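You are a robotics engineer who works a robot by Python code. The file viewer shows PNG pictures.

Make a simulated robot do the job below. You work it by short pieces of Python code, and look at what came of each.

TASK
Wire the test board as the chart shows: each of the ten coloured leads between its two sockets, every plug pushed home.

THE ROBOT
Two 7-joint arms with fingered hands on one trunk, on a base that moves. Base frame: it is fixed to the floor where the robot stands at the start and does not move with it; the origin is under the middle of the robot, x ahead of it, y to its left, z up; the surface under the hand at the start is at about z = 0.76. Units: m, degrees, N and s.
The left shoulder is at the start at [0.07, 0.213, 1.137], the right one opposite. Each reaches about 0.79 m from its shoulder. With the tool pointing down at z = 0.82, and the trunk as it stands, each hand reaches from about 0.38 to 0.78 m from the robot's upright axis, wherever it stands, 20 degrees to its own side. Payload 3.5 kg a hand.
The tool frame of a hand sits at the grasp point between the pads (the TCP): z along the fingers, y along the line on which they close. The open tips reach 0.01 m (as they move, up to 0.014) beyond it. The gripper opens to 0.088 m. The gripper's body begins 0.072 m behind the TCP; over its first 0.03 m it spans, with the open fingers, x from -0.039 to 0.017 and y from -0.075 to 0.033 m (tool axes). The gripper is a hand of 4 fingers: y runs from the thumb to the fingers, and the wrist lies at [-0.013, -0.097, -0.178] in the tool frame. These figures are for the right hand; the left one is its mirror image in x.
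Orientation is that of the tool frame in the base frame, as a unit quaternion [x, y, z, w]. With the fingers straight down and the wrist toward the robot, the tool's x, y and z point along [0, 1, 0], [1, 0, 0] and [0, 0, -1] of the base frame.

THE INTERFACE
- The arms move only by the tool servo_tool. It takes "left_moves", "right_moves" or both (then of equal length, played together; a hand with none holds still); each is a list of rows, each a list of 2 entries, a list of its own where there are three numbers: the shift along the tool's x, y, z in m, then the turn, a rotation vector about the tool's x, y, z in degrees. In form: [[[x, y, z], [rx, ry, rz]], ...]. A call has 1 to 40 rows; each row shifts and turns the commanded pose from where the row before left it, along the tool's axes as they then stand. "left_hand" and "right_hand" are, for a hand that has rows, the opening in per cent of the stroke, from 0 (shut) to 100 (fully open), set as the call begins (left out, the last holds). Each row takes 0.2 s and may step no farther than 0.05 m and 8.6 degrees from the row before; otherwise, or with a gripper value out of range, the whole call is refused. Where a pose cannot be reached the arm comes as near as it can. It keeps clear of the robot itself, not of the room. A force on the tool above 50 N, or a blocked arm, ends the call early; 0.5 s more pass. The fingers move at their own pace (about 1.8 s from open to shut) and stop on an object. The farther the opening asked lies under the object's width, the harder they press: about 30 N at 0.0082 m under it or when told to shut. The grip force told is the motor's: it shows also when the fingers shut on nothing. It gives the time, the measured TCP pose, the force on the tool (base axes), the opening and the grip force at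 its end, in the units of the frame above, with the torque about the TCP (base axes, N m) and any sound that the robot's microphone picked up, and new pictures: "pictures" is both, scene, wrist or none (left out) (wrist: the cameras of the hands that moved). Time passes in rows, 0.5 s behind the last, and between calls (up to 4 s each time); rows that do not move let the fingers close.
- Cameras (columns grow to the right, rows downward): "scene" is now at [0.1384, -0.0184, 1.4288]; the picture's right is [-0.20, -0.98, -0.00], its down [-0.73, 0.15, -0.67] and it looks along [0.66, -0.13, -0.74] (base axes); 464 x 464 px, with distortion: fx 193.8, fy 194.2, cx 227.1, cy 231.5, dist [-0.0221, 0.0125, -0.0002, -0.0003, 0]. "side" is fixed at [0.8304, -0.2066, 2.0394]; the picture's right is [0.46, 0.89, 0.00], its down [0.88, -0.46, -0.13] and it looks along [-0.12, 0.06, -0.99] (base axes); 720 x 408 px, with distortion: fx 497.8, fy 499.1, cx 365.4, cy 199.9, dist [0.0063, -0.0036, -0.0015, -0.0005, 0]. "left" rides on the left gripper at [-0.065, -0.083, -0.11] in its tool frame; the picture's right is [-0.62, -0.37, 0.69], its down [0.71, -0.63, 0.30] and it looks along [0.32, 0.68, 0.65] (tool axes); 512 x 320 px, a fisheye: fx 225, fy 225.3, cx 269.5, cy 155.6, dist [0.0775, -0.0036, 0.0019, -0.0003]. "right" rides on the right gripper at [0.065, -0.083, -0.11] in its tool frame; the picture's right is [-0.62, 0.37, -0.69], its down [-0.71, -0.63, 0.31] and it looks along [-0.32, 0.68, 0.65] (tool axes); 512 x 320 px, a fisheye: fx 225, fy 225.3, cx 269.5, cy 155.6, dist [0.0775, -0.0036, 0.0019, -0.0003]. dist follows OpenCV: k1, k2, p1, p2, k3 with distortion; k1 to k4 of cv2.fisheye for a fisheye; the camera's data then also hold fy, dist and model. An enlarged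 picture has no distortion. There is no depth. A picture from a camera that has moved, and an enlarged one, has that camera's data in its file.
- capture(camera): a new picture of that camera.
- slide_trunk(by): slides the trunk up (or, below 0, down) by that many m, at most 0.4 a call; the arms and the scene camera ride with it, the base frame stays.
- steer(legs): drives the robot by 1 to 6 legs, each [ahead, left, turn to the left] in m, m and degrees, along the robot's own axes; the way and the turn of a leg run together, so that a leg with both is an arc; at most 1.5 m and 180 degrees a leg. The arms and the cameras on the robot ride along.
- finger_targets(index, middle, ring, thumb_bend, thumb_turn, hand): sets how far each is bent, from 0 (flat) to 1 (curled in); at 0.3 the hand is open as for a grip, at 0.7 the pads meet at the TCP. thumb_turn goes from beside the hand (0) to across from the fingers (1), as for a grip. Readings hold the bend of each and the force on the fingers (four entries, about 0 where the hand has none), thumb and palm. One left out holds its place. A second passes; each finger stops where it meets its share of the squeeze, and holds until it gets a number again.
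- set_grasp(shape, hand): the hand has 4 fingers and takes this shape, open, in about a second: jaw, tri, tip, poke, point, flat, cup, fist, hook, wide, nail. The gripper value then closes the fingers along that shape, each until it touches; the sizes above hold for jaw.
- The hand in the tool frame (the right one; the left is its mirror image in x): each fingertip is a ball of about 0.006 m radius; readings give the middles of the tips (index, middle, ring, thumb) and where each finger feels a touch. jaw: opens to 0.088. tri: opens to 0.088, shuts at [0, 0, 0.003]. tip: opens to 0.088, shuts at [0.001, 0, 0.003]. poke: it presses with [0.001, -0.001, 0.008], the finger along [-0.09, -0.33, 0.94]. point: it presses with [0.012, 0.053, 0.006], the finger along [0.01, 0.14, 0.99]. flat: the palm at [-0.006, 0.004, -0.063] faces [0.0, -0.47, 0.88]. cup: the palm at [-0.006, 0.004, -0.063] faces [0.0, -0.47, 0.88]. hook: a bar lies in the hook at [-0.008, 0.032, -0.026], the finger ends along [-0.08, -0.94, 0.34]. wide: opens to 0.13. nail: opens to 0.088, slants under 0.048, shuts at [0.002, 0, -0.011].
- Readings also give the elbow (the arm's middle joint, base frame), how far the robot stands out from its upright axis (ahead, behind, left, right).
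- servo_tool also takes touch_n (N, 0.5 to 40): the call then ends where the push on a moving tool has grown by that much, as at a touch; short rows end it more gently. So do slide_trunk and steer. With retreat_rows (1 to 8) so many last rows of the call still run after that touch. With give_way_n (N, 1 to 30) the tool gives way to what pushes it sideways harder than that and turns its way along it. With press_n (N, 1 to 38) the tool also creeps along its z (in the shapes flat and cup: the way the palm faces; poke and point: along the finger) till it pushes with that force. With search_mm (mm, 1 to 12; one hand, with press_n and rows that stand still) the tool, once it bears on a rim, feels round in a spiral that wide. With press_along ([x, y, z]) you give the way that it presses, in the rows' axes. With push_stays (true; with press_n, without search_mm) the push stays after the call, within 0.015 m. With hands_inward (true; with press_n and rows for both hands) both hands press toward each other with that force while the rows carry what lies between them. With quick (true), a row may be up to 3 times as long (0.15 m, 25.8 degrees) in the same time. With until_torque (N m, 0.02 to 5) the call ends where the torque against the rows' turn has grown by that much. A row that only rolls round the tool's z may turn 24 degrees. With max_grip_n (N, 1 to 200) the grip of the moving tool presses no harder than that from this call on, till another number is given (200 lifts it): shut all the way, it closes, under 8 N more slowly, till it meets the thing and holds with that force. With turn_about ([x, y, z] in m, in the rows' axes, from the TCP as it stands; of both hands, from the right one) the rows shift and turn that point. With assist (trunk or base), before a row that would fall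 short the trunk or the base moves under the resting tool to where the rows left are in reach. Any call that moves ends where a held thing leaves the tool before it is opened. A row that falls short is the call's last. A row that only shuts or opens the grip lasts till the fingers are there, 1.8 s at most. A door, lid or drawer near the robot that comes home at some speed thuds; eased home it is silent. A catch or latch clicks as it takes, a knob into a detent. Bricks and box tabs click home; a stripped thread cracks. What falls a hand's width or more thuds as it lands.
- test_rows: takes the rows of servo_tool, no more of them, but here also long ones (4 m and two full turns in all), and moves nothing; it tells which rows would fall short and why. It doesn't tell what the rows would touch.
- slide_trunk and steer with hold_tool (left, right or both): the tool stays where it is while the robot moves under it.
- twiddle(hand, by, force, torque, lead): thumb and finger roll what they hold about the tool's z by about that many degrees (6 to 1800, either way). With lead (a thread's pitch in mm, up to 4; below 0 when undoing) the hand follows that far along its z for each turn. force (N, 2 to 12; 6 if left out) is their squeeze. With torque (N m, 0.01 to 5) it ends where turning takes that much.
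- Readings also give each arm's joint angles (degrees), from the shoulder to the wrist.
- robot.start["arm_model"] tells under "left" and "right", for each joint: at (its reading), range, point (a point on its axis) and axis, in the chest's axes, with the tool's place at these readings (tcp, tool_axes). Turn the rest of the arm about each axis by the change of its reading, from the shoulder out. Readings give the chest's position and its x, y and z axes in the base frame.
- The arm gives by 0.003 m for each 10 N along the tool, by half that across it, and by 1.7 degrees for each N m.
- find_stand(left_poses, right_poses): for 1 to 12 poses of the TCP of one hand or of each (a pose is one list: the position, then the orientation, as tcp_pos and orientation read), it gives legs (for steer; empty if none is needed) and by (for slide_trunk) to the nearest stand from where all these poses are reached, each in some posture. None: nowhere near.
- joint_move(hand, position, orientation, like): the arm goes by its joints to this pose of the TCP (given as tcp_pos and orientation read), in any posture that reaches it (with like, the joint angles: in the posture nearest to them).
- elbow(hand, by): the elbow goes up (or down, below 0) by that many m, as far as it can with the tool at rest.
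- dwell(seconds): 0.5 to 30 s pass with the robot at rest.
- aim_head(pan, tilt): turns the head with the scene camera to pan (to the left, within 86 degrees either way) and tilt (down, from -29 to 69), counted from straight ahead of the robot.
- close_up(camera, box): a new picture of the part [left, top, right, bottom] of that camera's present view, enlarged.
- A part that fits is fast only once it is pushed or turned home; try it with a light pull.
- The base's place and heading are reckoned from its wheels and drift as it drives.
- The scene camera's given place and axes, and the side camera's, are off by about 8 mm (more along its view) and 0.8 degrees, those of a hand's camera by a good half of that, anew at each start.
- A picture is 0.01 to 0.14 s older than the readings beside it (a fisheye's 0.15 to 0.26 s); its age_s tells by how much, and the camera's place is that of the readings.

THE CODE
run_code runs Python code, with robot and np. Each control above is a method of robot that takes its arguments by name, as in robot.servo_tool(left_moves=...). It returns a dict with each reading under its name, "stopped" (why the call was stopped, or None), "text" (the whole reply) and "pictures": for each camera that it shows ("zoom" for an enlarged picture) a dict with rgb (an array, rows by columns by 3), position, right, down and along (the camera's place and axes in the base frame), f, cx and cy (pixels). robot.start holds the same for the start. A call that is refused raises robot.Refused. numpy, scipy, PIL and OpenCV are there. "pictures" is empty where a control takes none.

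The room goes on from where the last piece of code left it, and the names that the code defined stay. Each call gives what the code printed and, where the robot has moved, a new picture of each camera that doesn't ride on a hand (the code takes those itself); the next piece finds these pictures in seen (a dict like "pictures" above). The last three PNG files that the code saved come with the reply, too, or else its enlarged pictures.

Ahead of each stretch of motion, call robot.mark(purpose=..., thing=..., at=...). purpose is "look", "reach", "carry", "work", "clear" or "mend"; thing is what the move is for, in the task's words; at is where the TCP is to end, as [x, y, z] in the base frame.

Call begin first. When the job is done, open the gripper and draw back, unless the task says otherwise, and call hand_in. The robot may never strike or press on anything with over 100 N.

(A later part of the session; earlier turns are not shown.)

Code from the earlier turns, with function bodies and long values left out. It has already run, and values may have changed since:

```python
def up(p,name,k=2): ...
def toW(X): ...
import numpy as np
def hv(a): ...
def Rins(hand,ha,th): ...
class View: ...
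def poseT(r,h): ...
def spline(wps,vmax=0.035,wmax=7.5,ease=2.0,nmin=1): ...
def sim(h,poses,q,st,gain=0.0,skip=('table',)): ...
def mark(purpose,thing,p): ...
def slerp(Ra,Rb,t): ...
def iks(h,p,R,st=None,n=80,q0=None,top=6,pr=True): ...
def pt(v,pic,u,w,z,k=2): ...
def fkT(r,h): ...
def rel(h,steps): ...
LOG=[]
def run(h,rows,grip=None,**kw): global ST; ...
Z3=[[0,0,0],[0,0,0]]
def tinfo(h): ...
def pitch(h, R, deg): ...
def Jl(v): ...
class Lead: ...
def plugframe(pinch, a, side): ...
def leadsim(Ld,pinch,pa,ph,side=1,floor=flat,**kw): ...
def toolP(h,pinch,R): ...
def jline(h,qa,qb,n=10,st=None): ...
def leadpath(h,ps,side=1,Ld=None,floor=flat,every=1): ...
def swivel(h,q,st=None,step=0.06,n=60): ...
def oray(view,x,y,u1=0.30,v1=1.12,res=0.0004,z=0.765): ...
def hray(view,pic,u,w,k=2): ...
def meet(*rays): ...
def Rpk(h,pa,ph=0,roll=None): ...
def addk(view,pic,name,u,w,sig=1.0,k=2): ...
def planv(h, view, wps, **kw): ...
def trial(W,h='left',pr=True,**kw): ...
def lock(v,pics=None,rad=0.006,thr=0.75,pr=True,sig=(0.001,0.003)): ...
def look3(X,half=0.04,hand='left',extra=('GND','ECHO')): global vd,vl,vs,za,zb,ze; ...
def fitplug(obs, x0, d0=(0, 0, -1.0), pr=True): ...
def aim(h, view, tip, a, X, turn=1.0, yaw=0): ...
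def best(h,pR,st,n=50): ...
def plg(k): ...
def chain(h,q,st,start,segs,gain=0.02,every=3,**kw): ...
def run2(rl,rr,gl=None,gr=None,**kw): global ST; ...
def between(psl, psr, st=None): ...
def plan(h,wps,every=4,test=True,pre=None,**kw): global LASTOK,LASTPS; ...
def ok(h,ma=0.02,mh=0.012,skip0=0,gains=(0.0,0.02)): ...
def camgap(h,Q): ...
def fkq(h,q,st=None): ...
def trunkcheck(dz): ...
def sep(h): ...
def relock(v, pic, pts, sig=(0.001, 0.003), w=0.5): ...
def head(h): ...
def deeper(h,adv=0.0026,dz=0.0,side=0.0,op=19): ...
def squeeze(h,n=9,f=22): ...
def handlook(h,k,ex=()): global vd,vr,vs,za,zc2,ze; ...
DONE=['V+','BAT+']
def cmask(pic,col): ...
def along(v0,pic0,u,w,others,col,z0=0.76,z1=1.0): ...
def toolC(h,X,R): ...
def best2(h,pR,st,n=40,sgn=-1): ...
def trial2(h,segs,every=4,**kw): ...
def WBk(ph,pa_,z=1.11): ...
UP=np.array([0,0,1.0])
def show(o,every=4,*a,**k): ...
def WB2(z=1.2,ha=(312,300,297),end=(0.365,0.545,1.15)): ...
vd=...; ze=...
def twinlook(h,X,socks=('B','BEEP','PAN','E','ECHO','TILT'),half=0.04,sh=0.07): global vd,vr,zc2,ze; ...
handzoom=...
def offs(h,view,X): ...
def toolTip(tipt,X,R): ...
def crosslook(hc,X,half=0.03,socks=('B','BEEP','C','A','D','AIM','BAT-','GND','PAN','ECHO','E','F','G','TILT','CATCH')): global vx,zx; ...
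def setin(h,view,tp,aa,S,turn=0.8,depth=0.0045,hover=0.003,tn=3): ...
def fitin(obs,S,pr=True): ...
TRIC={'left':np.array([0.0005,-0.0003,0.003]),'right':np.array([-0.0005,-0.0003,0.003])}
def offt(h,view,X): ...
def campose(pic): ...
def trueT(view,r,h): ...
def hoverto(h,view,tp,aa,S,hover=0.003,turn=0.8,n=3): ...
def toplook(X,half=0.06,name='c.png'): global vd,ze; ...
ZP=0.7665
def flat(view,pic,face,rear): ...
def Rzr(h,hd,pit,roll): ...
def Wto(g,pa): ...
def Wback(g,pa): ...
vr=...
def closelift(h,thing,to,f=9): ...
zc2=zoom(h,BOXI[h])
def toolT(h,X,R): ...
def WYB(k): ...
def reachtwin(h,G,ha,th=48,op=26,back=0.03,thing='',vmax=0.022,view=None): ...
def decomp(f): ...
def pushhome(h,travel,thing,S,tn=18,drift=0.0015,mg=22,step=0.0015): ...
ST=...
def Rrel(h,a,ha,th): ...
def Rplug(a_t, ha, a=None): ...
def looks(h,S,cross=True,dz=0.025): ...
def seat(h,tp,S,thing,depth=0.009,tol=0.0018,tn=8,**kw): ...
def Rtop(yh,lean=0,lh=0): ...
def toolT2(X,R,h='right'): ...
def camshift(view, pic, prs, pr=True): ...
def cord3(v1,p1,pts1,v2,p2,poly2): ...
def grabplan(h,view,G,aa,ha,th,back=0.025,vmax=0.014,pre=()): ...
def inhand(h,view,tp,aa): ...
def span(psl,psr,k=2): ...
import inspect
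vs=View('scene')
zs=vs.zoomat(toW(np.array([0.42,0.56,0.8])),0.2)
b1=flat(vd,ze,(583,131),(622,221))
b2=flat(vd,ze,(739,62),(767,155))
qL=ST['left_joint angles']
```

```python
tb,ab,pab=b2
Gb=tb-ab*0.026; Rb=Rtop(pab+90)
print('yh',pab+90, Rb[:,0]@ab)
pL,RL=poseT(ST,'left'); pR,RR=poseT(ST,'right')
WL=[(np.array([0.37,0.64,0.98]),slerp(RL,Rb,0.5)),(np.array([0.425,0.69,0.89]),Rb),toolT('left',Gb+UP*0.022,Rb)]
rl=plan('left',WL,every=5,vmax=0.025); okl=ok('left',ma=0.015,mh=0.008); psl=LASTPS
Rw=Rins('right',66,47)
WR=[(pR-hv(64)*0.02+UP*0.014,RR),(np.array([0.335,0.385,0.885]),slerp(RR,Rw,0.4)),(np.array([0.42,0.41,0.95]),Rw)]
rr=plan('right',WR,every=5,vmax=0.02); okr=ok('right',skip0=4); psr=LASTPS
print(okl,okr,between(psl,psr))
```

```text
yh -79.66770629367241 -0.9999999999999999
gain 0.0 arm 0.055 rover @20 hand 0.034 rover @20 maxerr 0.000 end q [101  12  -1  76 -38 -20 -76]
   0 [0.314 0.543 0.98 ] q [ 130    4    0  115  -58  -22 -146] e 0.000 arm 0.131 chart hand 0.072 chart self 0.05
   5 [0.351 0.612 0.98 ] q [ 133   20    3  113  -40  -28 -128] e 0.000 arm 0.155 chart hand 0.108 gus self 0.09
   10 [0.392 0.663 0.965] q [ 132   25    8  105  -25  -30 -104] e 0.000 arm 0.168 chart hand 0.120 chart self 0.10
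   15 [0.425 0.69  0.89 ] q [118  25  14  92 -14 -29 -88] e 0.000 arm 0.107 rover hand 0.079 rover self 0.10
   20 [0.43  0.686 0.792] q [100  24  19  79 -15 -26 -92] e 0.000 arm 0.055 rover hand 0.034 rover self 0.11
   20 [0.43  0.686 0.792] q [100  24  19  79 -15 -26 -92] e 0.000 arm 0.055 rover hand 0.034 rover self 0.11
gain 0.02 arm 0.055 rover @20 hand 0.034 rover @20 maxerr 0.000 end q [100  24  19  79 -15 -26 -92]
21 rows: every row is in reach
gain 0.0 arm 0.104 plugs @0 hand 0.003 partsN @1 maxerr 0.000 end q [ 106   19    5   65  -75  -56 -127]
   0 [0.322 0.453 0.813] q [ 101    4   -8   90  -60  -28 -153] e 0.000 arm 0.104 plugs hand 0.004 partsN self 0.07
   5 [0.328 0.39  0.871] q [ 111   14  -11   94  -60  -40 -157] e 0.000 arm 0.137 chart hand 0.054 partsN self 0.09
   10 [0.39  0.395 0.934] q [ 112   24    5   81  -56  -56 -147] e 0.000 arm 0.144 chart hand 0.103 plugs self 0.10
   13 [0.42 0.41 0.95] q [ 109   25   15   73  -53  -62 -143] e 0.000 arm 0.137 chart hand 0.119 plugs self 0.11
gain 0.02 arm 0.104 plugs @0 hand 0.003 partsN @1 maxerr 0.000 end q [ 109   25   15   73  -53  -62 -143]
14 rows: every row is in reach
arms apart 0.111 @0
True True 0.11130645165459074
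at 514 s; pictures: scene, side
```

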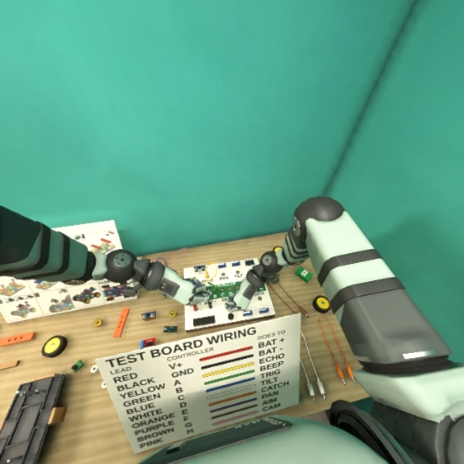

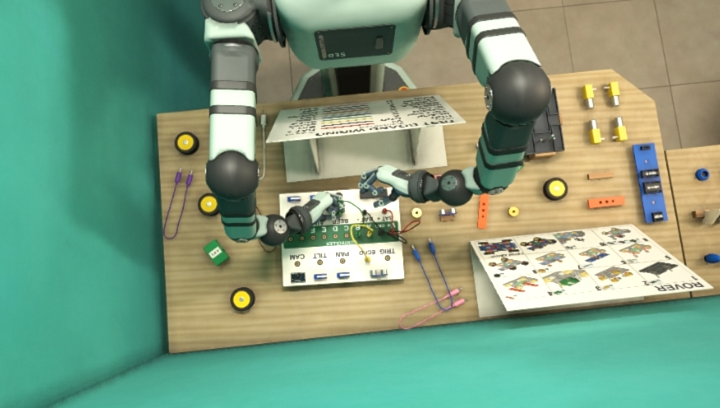

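```python
mark('clear','green plug',pR+UP*0.14)
run('right',rel('right',[[0,0,0.0035]])+[Z3]+rr[:5],23)
print(ST['stopped'])
if not ST['stopped']:
    mark('reach','blue plug',Gb+UP*0.025)
    run2(rl+[Z3]*2,rr[5:],22,28)
    print(ST['stopped'])
    handzoom('left',Gb,0.05,socks=('TRIG','ECHO','PAN','C','D','TILT'))
```

```text
right stop: None T [0.3215 0.4006 0.8564] F [0.0019 0.5385 0.2   ] w 0.0225 grip 0.3 q [ 108    7  -17   95  -68  -33 -155] el [0.27 0.27 1.25] zc 1.1805
    {"right joints allow a turn about the tool's z of": [180.0, -30.0]}
None
left stop: None T [0.4296 0.6862 0.7894] F [-0.2034  0.2421 -0.3   ] w 0.0192 grip 0.0 q [102  12  -2  78 -39 -20 -76] el [0.27 0.81 1.22] zc 1.1812
    {'left_mean force': [0.78, -0.25, -0.59], 'right_mean force': [0.17, 0.1, 0.02], "left joints allow a turn about the tool's z of": [170.0, -180.0], "right joints allow a turn about the tool's z of": [180.0, -50.0]}
right stop: None T [0.4211 0.4111 0.9473] F [-0.1685 -0.3894 -0.5   ] w 0.0264 grip 0.1 q [ 108   20    6   68  -70  -56 -132] el [0.26 0.22 1.24] zc 1.1812
    {'left_mean force': [0.78, -0.25, -0.59], 'right_mean force': [0.17, 0.1, 0.02], "left joints allow a turn about the tool's z of": [170.0, -180.0], "right joints allow a turn about the tool's z of": [180.0, -50.0]}
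None
left locked on ['TRIG', 'PAN', 'E', 'F', 'G', 'TILT'] err mm 0.04 d [-1.   1.1 -0.7] [-0.1   0.08 -0.  ]
side locked on ['C', 'D', 'AIM', 'CATCH', 'TRIG', 'PAN', 'TILT'] err mm 0.10 d [0.  0.  0.2] [-0.   -0.01 -0.  ]
at 520 s; pictures: scene, side, b.png, c.png
```

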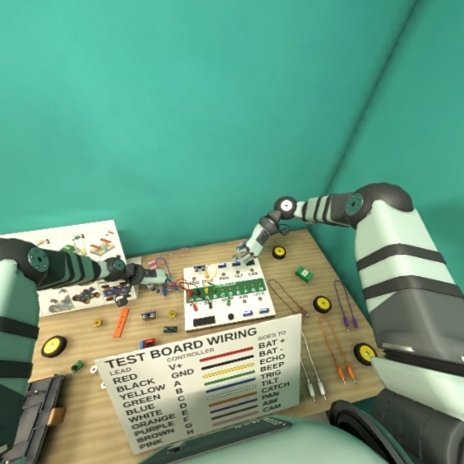

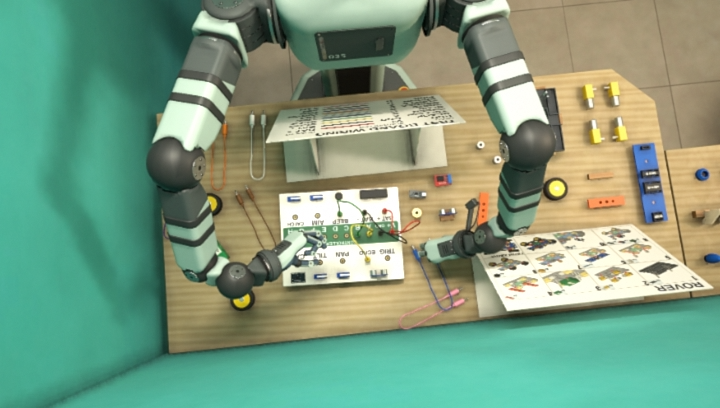

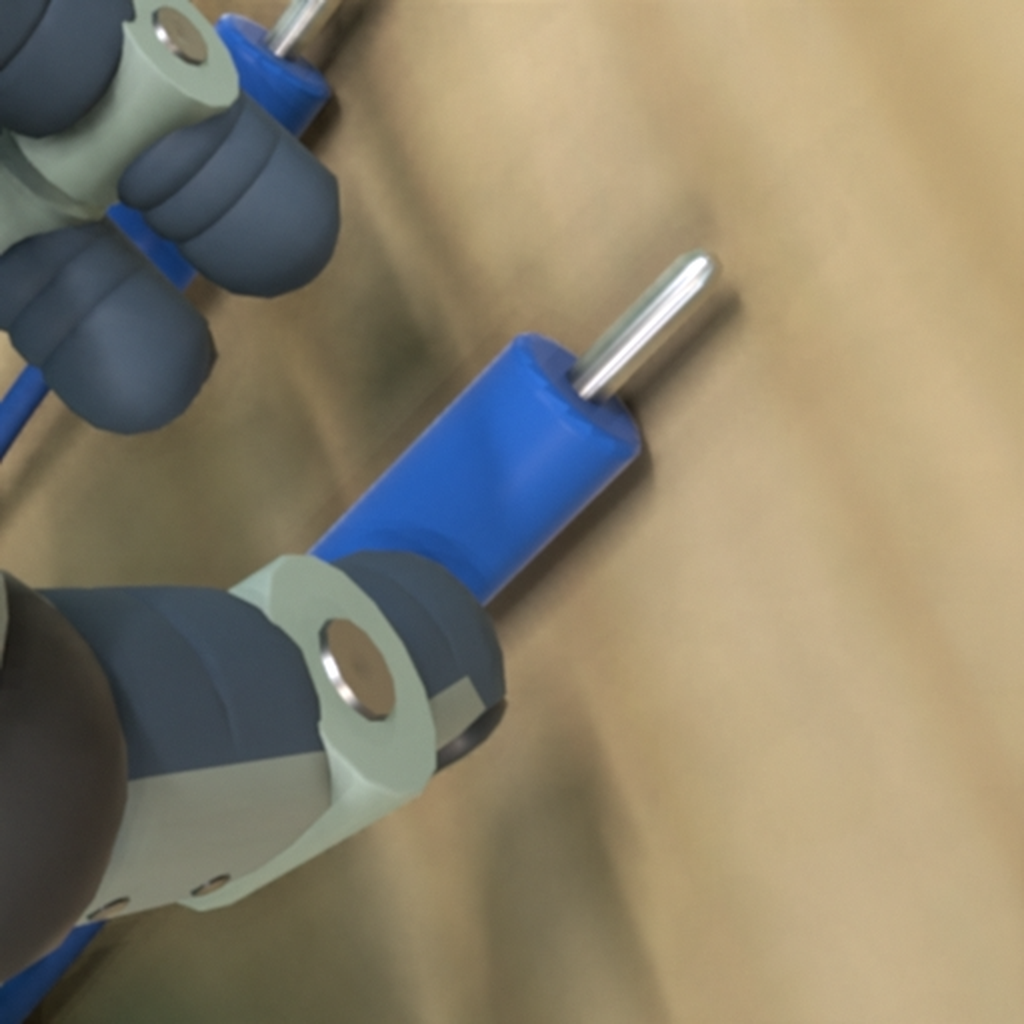

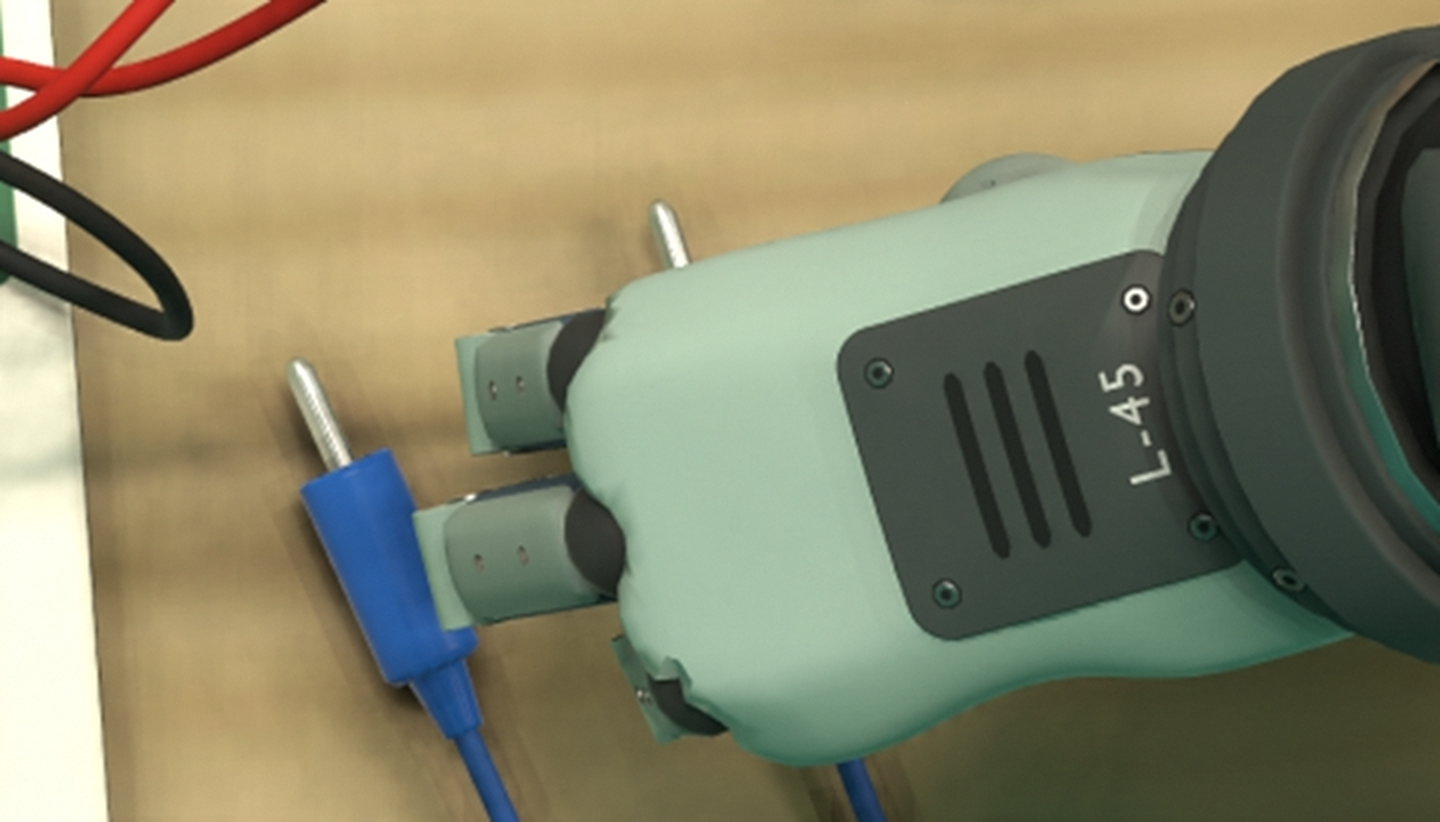

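```python
t1=pt(vr,zc2,712,258,ZP); f1=pt(vr,zc2,585,388,ZP)
print(t1,tb,f1,tb-ab*0.0135, np.linalg.norm(t1-f1))
print(pt(vd,ze,657,203,ZP))
t=camshift(vr,zc2,[(tb,(712,258)),(tb-ab*0.0135,(585,388))])
p_,R_=trueT(vr,ST,'left'); print(p_,poseT(ST,'left')[0], (Gb-(p_+R_@TRIC['left']))*1000)
print(decomp(trueT)); print(decomp(offs))
```

```text
[0.4043 0.6795 0.7665] [0.4046 0.6812 0.7665] [0.4175 0.6825 0.7665] [0.4179 0.6837 0.7665] 0.013483245635837944
[0.4044 0.6803 0.7665]
cam shift mm [ 0.6  1.2 -0.5] res [0.24 0.23]
[0.4286 0.685  0.7888] [0.4296 0.6862 0.7894] [  1.1026   0.5525 -19.3146]
o=campose(view.full)#0; B=campose(view.full)#1; p=pose(r,h)#0; R=pose(r,h)#1; IF_FALSE (view.cambool(!=)h) ->130; return _trueT0(view,r,h); r2=dict(r); pn=(o-(R@MNT[h])); IF_FALSE (np.linalg.norm((pn-p))bool(>)0.012) ->312; print('view is stale?',((pn-p)*1000)); return _trueT0(view,r,h); r2[(h+'_tcp_pos')]=list(pn); return _trueT0(view,r2,h)
p=trueT(view,ST,h)#0; R=trueT(view,ST,h)#1; c=(p+(R@TIPC[h])); d=(X-c); hd=head(h); print('tipcentre',c,('off fwd %.1f left %.1f up %.1f'%[((1000*d)@hv(hd)),((1000*d)@hv((hd+90))),(1000*d[2])])); return d
at 520 s; pictures: none, as the robot has not moved
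```

```python
mark('reach','blue plug',Gb+UP*0.003)
d=np.array([0.0007,-0.0006,0])
run('left',rel('left',[d+[0,0,-0.004],[0,0,-0.004],[0,0,-0.004],[0,0,-0.003],[0,0,-0.002],[0,0,-0.0015],[0,0,-0.001],[0,0,-0.001],[0,0,-0.001]]),touch_n=2.5)
tinfo('left')
g=closelift('left','blue lead',np.array([0.41,0.55,1.24]),f=6.5)
print(g,ST['stopped'])
handzoom('left',poseT(ST,'left')[0],0.05,socks=('TRIG','PAN'))
```

```text
left stop: stopped in row 9 (left hand): the force on the tool changed by as much as was asked; the commanded pose now lies on the row's line, as far along as the tool got T [0.4309 0.6865 0.7699] F [-1.0421 -0.6277  0.3   ] w 0.0192 grip 0.1 q [ 98  12  -1  74 -39 -20 -76] el [0.27 0.81 1.19] zc 1.1811
    {"left joints allow a turn about the tool's z of": [170.0, -180.0], 'stopped in row 9 (left hand)': "the force on the tool changed by as much as was asked; the commanded pose now lies on the row's line, as far along as the tool got"}
  pinch [0.4308 0.6868 0.7659] ff [0.1, 0.1, 0.1, 0.0, 0.0, 0.1] tips [-0.0082, 0.0162, 0.0032] [0.0, -0.0173, 0.0028] touch None depth None
left stop: None T [0.4315 0.6839 0.7709] F [0.2789 0.1104 5.    ] w 0.0083 grip 0.0 q [ 98  12   0  74 -39 -20 -76] el [0.27 0.81 1.19] zc 1.1798
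    {'left_mean force': [0.51, -0.45, 2.63], 'left_touch': [[-0.0072, 0.0058, 0.0034], [0.0066, 0.0065, 0.0042], None, [-0.0018, -0.0128, 0.009]], 'right_mean force': [-0.02, -0.07, -0.04], "left joints allow a turn about the tool's z of": [170.0, -180.0]}
  pinch [0.4314 0.6842 0.7669] ff [0.6, 0.4, 0.0, 0.0, 5.2, 0.0] tips [-0.007, 0.0116, 0.0046] [-0.0006, -0.0125, 0.0027] touch [[-0.0072, 0.0058, 0.0034], [0.0066, 0.0065, 0.0042], None, [-0.0018, -0.0128, 0.009]] depth [0.0034, 0.0042, None, 0.0091]
NO GRIP
False None
left locked on ['TRIG', 'PAN'] err mm 0.04 d [-0.8  0.7 -1.1] [-0.09  0.14  0.03]
side locked on ['C', 'D', 'AIM', 'CATCH', 'TRIG', 'PAN', 'TILT'] err mm 0.09 d [0.  0.  0.2] [-0.   -0.01 -0.  ]
at 524 s; pictures: scene, side, b.png, c.png
```

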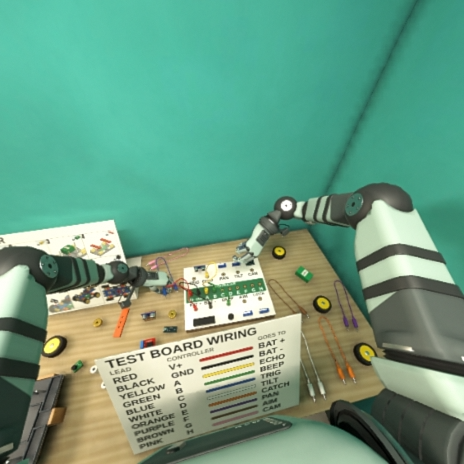

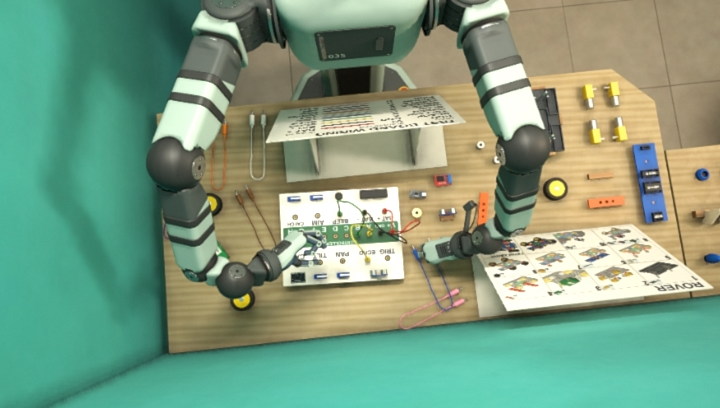

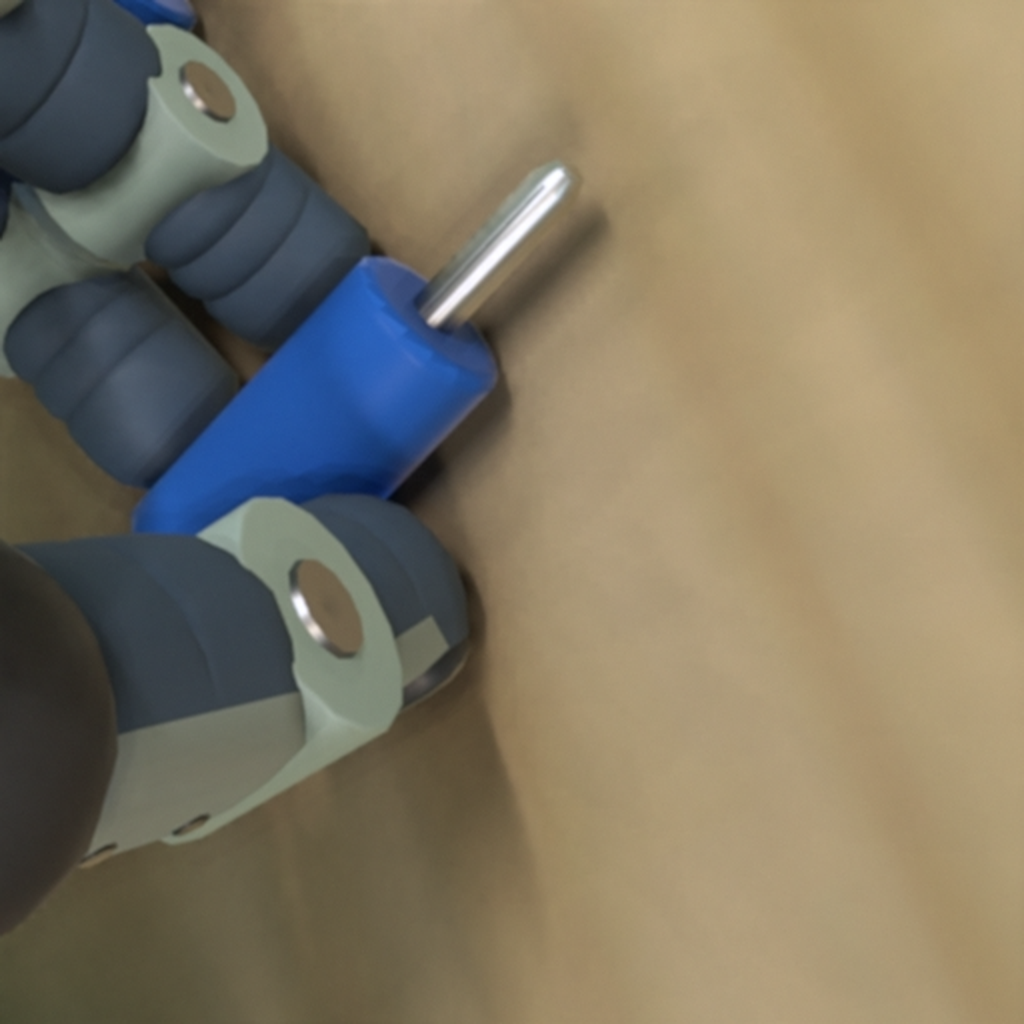

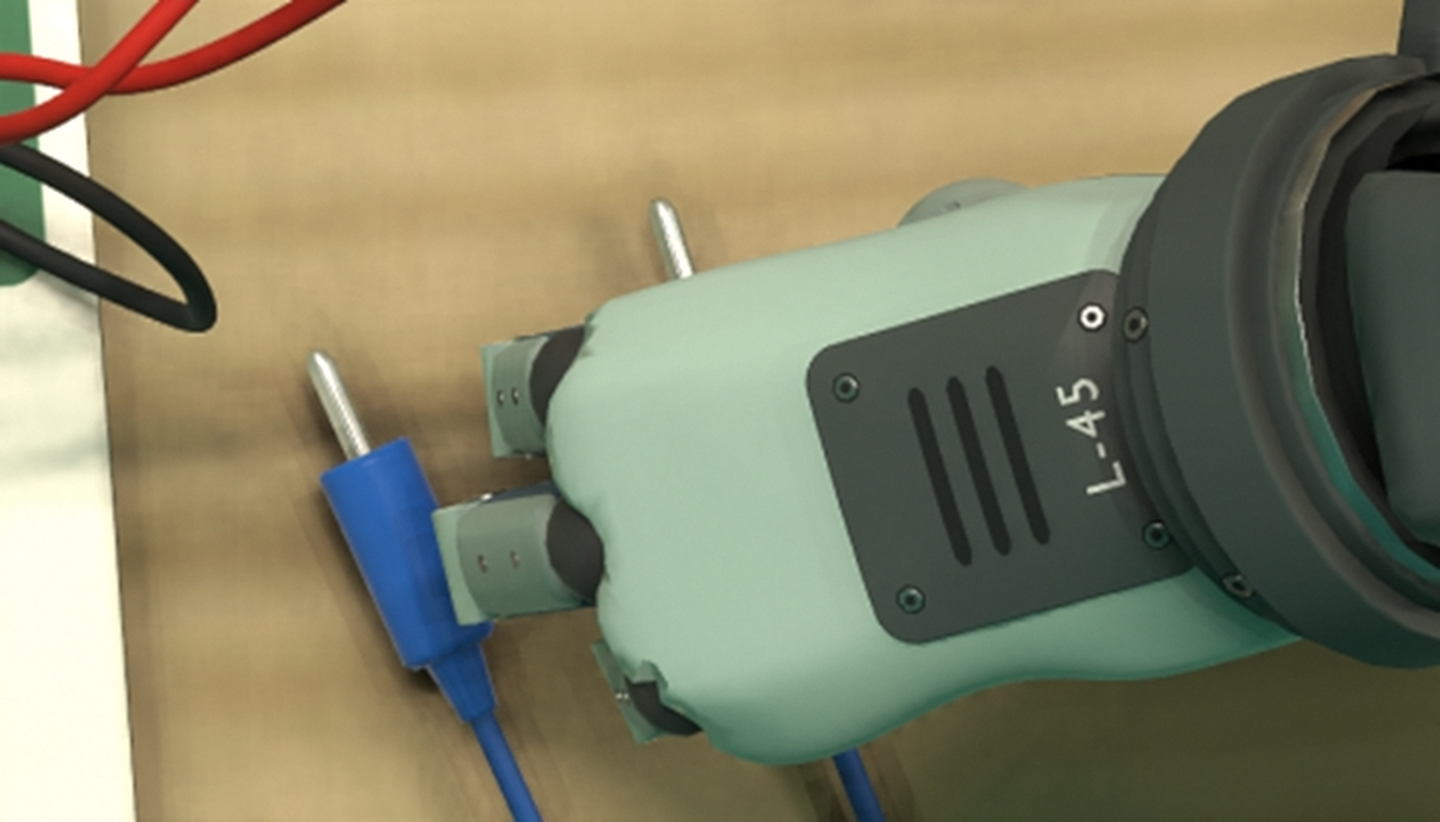

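```python
mark('reach','blue plug',Gb+UP*0.003)
R=poseT(ST,'left')[1]
run('left',[Z3]*5,0,max_grip_n=5,press_n=2,press_along=list(R.T@-UP)); tinfo('left')
ff=ST['left_finger forces']
if ff[0]+ff[1]>2:
    mark('carry','blue lead',np.array([0.41,0.55,1.24]))
    run('left',rel('left',[[0,0,0.002],[0,0,0.003],[0,0,0.005]])+[Z3],max_grip_n=6.5); tinfo('left')
handzoom('left',poseT(ST,'left')[0],0.05,socks=('TRIG','PAN'))
```

```text
left stop: None T [0.4301 0.6849 0.7714] F [-0.2209  0.5579  3.1   ] w 0.0082 grip 5.1 q [ 98  12  -1  74 -39 -20 -76] el [0.27 0.81 1.19] zc 1.1798
    {'left_mean force': [0.42, 0.38, 2.07], 'left_touch': [[-0.0071, 0.0063, 0.0037], [0.0074, 0.0058, 0.0039], None, [-0.0006, -0.0083, 0.0034]], 'right_mean force': [-0.04, -0.13, 0.03], "left joints allow a turn about the tool's z of": [170.0, -180.0]}
  pinch [0.4301 0.6852 0.7674] ff [2.7, 2.6, 0.0, 0.0, 6.9, 0.0] tips [-0.0074, 0.0108, 0.0028] [-0.0003, -0.01, 0.0029] touch [[-0.0071, 0.0063, 0.0037], [0.0074, 0.0058, 0.0039], None, [-0.0006, -0.0083, 0.0034]] depth [0.0037, 0.0039, None, 0.0034]
left stop: None T [0.4306 0.6877 0.778 ] F [ 1.2087  0.4786 -0.2   ] w 0.0074 grip 6.2 q [100  12  -1  76 -39 -20 -76] el [0.27 0.8  1.2 ] zc 1.1797
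    {'left_touch': [[-0.0083, 0.0065, 0.0032], [0.0081, 0.0064, 0.0038], None, [0.0001, -0.0063, 0.003]], "left joints allow a turn about the tool's z of": [170.0, -180.0]}
  pinch [0.4306 0.688  0.774 ] ff [3.6, 3.1, 0.1, 0.0, 6.7, 0.1] tips [-0.008, 0.01, 0.0034] [-0.0001, -0.0102, 0.003] touch [[-0.0083, 0.0065, 0.0032], [0.0081, 0.0064, 0.0038], None, [0.0001, -0.0063, 0.003]] depth [0.0032, 0.0038, None, 0.003]
left no sockets
side locked on ['C', 'D', 'AIM', 'CATCH', 'TRIG', 'PAN', 'TILT'] err mm 0.10 d [0.  0.  0.2] [-0.   -0.01 -0.  ]
at 526 s; pictures: scene, side, b.png, c.png
```

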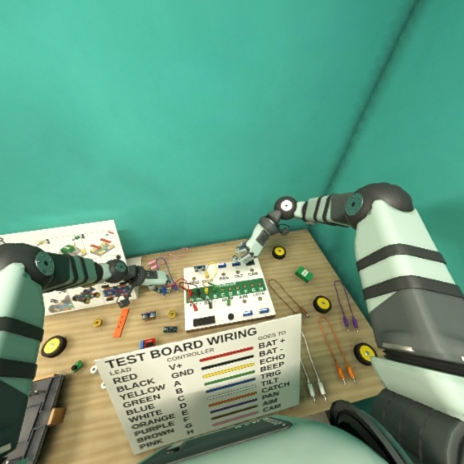

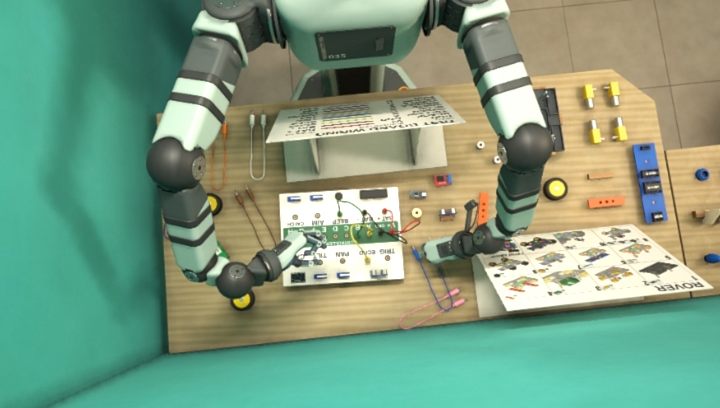

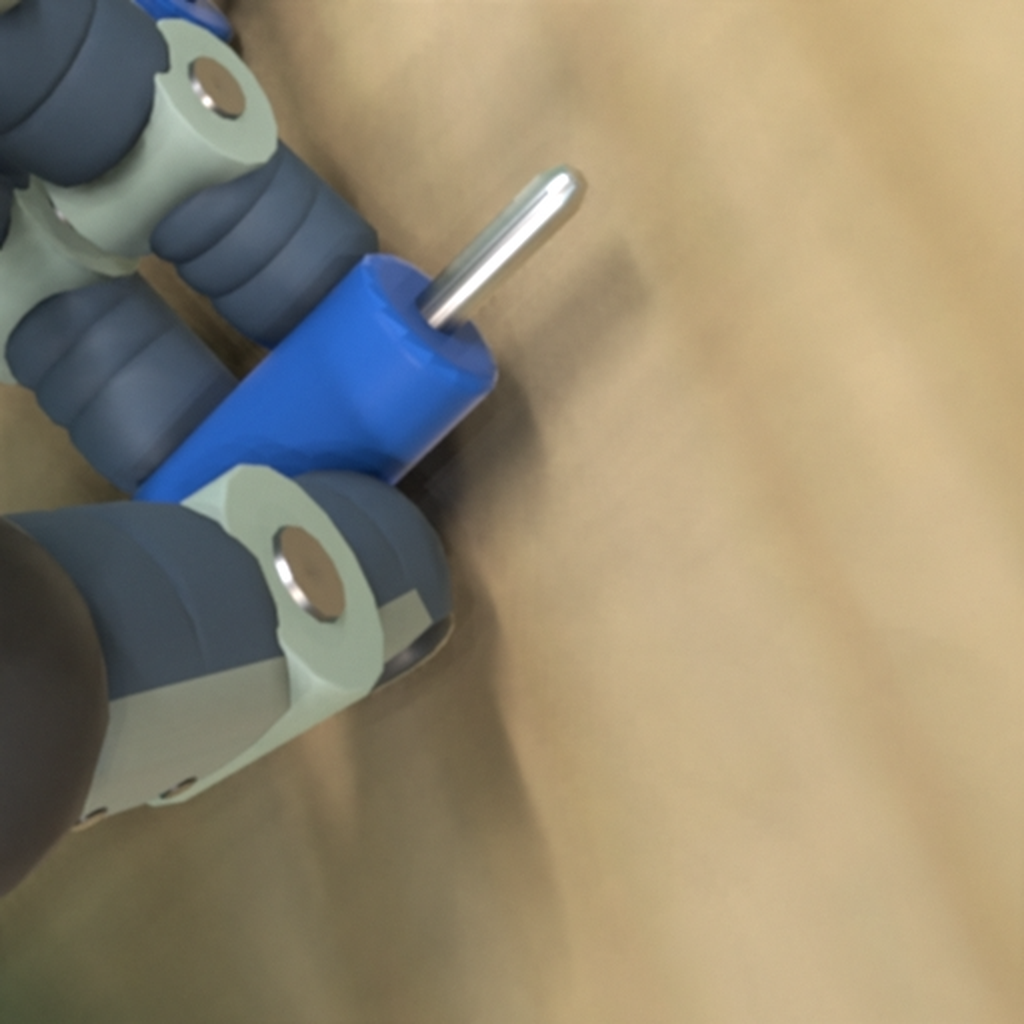

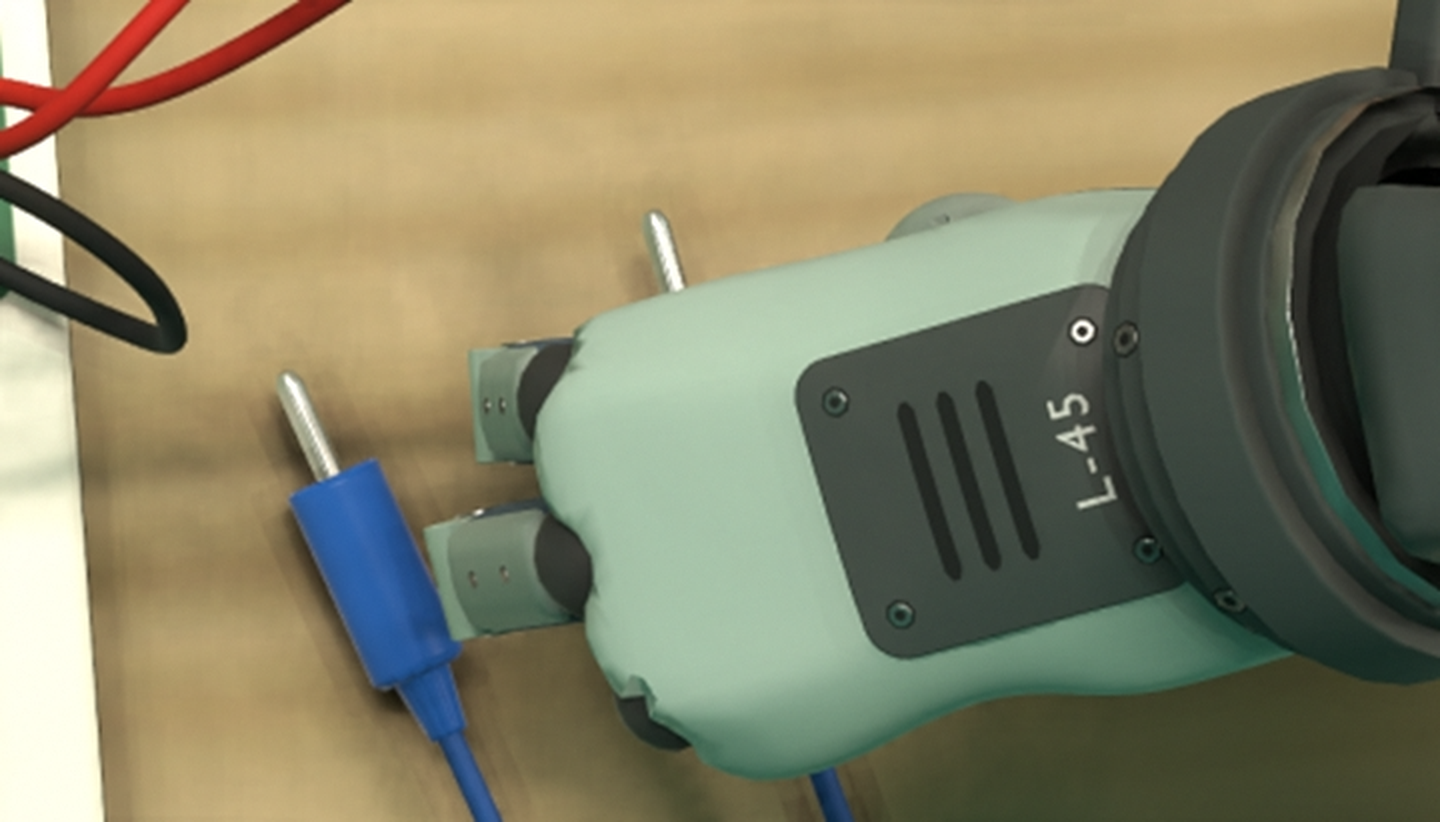

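```python
WL=[(np.array([0.425,0.688,0.86]),Rb),(np.array([0.41,0.68,1.0]),Rtop(280,12,290)),(np.array([0.41,0.665,1.15]),Rtop(280,28,290)),(np.array([0.42,0.61,1.225]),Rtop(280,40,290)),(np.array([0.42,0.555,1.24]),Rtop(280,45,290))]
rl=plan('left',WL,every=6,vmax=0.022)
if ok('left') and between(LASTPS,[])>0.02:
    mark('carry','blue lead',WL[-1][0])
    run('left',rl+[Z3]*2); tinfo('left')
    vs=View('scene'); zs=vs.zoomat(toW(np.array([0.45,0.56,1.05])),0.25); up(zs,'a.png',2)
    handzoom('right',np.array([0.48,0.56,0.96]),0.1)
```

```text
gain 0.0 arm 0.050 rover @0 hand 0.029 rover @0 maxerr 0.000 end q [147  25  15  98 -55 -19 -54]
   0 [0.43  0.688 0.783] q [100  13   0  75 -38 -21 -77] e 0.000 arm 0.050 rover hand 0.029 rover self 0.09
   6 [0.419 0.687 0.908] q [123  19   4  94 -29 -27 -80] e 0.000 arm 0.121 rover hand 0.083 plugs self 0.09
   12 [0.41  0.678 1.033] q [139  32   9 102 -27 -35 -80] e 0.000 arm 0.172 chart hand 0.149 chart self 0.11
   18 [0.41  0.663 1.157] q [148  45  20 102 -23 -41 -73] e 0.000 arm 0.172 chart hand 0.202 wallB self 0.14
   24 [0.42  0.576 1.237] q [138  45  43 102 -21 -30 -69] e 0.000 arm 0.172 chart hand 0.196 wallB self 0.14
   26 [0.42  0.555 1.24 ] q [135  44  47 102 -20 -27 -69] e 0.000 arm 0.172 chart hand 0.197 wallB self 0.13
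gain 0.02 arm 0.050 rover @0 hand 0.029 rover @0 maxerr 0.000 end q [135  44  47 102 -20 -27 -69]
27 rows: every row is in reach
arms apart 0.220 @5
left stop: None T [0.418  0.5504 1.2431] F [ 0.2402 -0.3351  0.6   ] w 0.0064 grip 6.1 q [149  24  14 100 -55 -17 -54] el [0.15 0.86 1.4 ] zc 1.1797
    {'left_mean force': [0.27, -0.92, -0.12], 'left_touch': [[-0.0076, 0.0069, 0.005], [0.0066, 0.0064, 0.0041], None, [0.0006, -0.0057, 0.0032]], 'right_mean force': [-0.26, -0.13, -0.17], "left joints allow a turn about the tool's z of": [60.0, -280.0]}
  pinch [0.419  0.5479 1.2401] ff [3.7, 2.1, 0.1, 0.0, 6.2, 0.0] tips [-0.0068, 0.0108, 0.0037] [-0.0001, -0.0102, 0.003] touch [[-0.0076, 0.0069, 0.005], [0.0066, 0.0064, 0.0041], None, [0.0006, -0.0057, 0.0032]] depth [-0.0003, -0.0024, None, 0.0061]
right locked on ['C', 'PAN', 'D', 'E', 'F', 'TILT'] err mm 0.04 d [1.4 0.1 0.5] [-0.02  0.03 -0.15]
side locked on ['C', 'D', 'AIM', 'CATCH', 'TRIG', 'PAN', 'TILT'] err mm 0.09 d [0.  0.  0.2] [-0.   -0.01 -0.01]
at 534 s; pictures: scene, side, a.png, b.png, c.png
```

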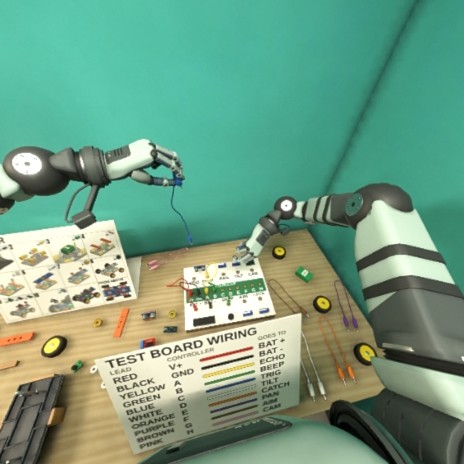

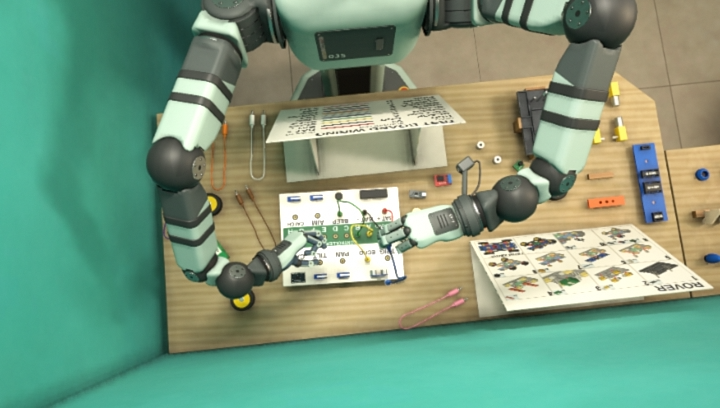

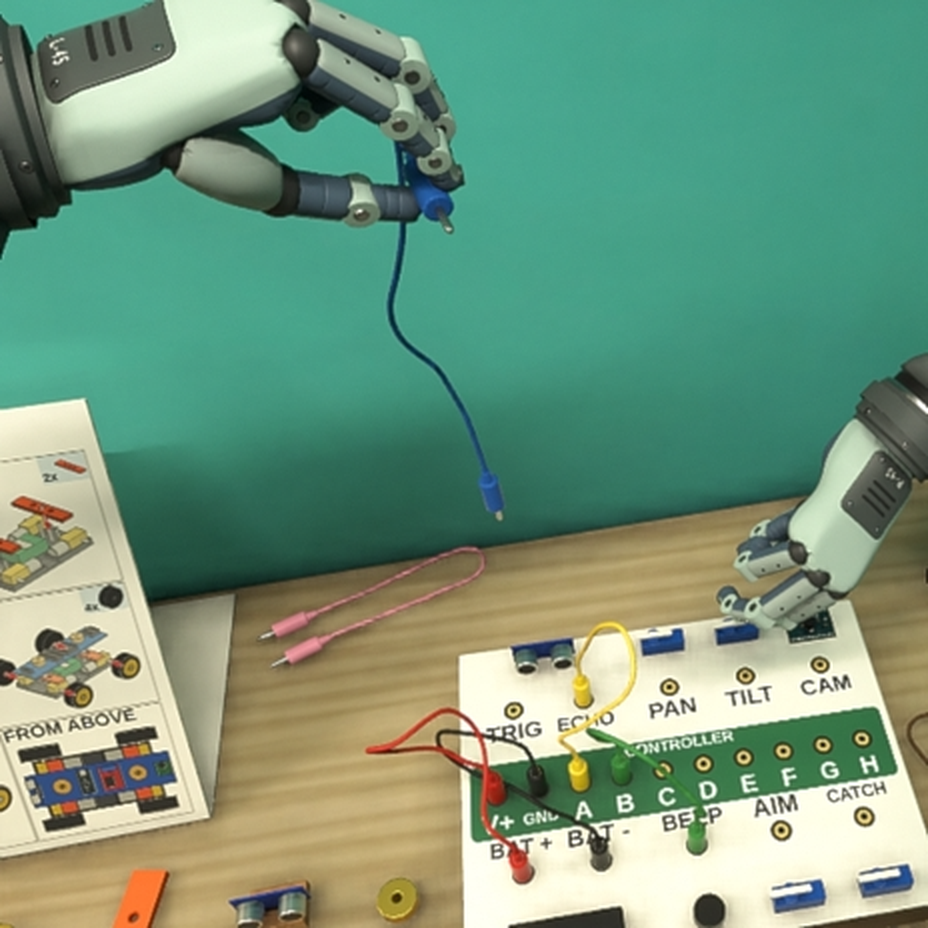

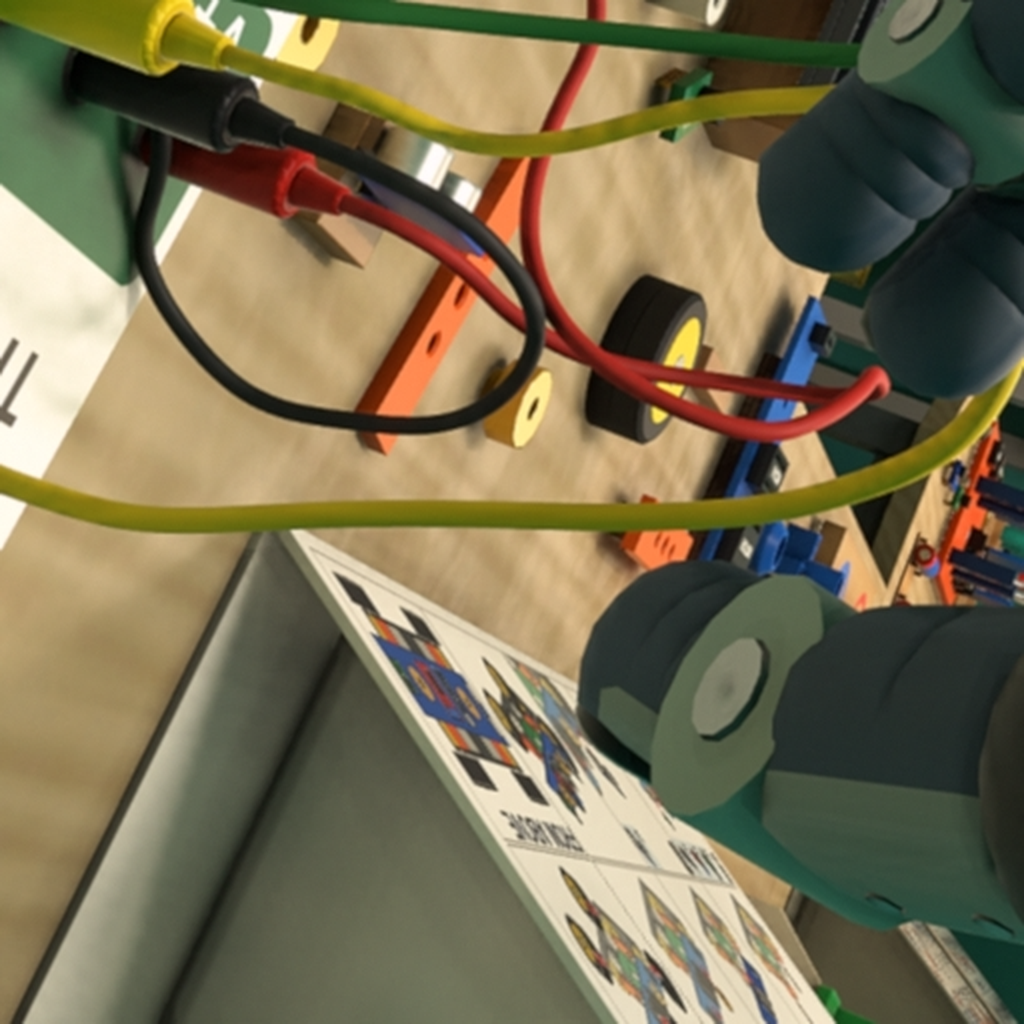

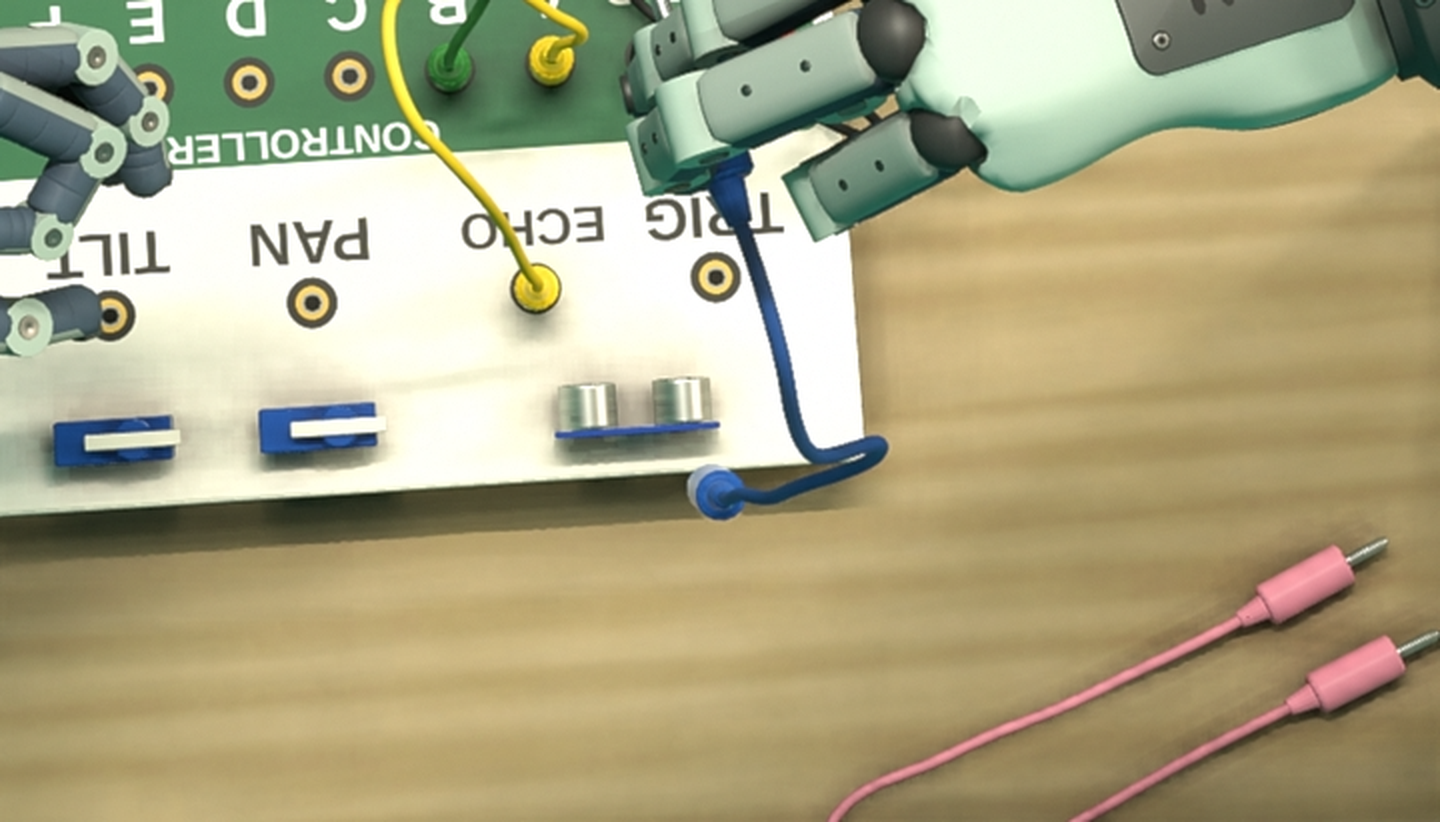

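```python
X=np.array([0.495,0.555,0.98])
def headlook(X,half=0.05,name='a.png'):
    global vs,zs
    vs=View('scene'); vs.zoomat(toW(np.array([0.38,0.44,0.8])),0.12); zs=vs.zoomat(toW(np.array(X)),half); lock(vs); up(zs,name,2)
headlook(X,0.06); toplook(X,0.04)
print(fitplug([(vd,ze,'rear',720,410)],X,pr=False) if False else '')
```

```text
scene locked on ['D', 'E', 'F', 'G', 'H', 'AIM', 'CATCH', 'PAN', 'TILT', 'CAM'] err mm 0.05 d [-0.1  0.   0. ] [-0.01  0.01 -0.01]
side locked on ['C', 'D', 'AIM', 'CATCH', 'TRIG', 'PAN', 'TILT'] err mm 0.10 d [0.  0.  0.2] [-0.   -0.01 -0.  ]
at 534 s; pictures: a.png, c.png
```

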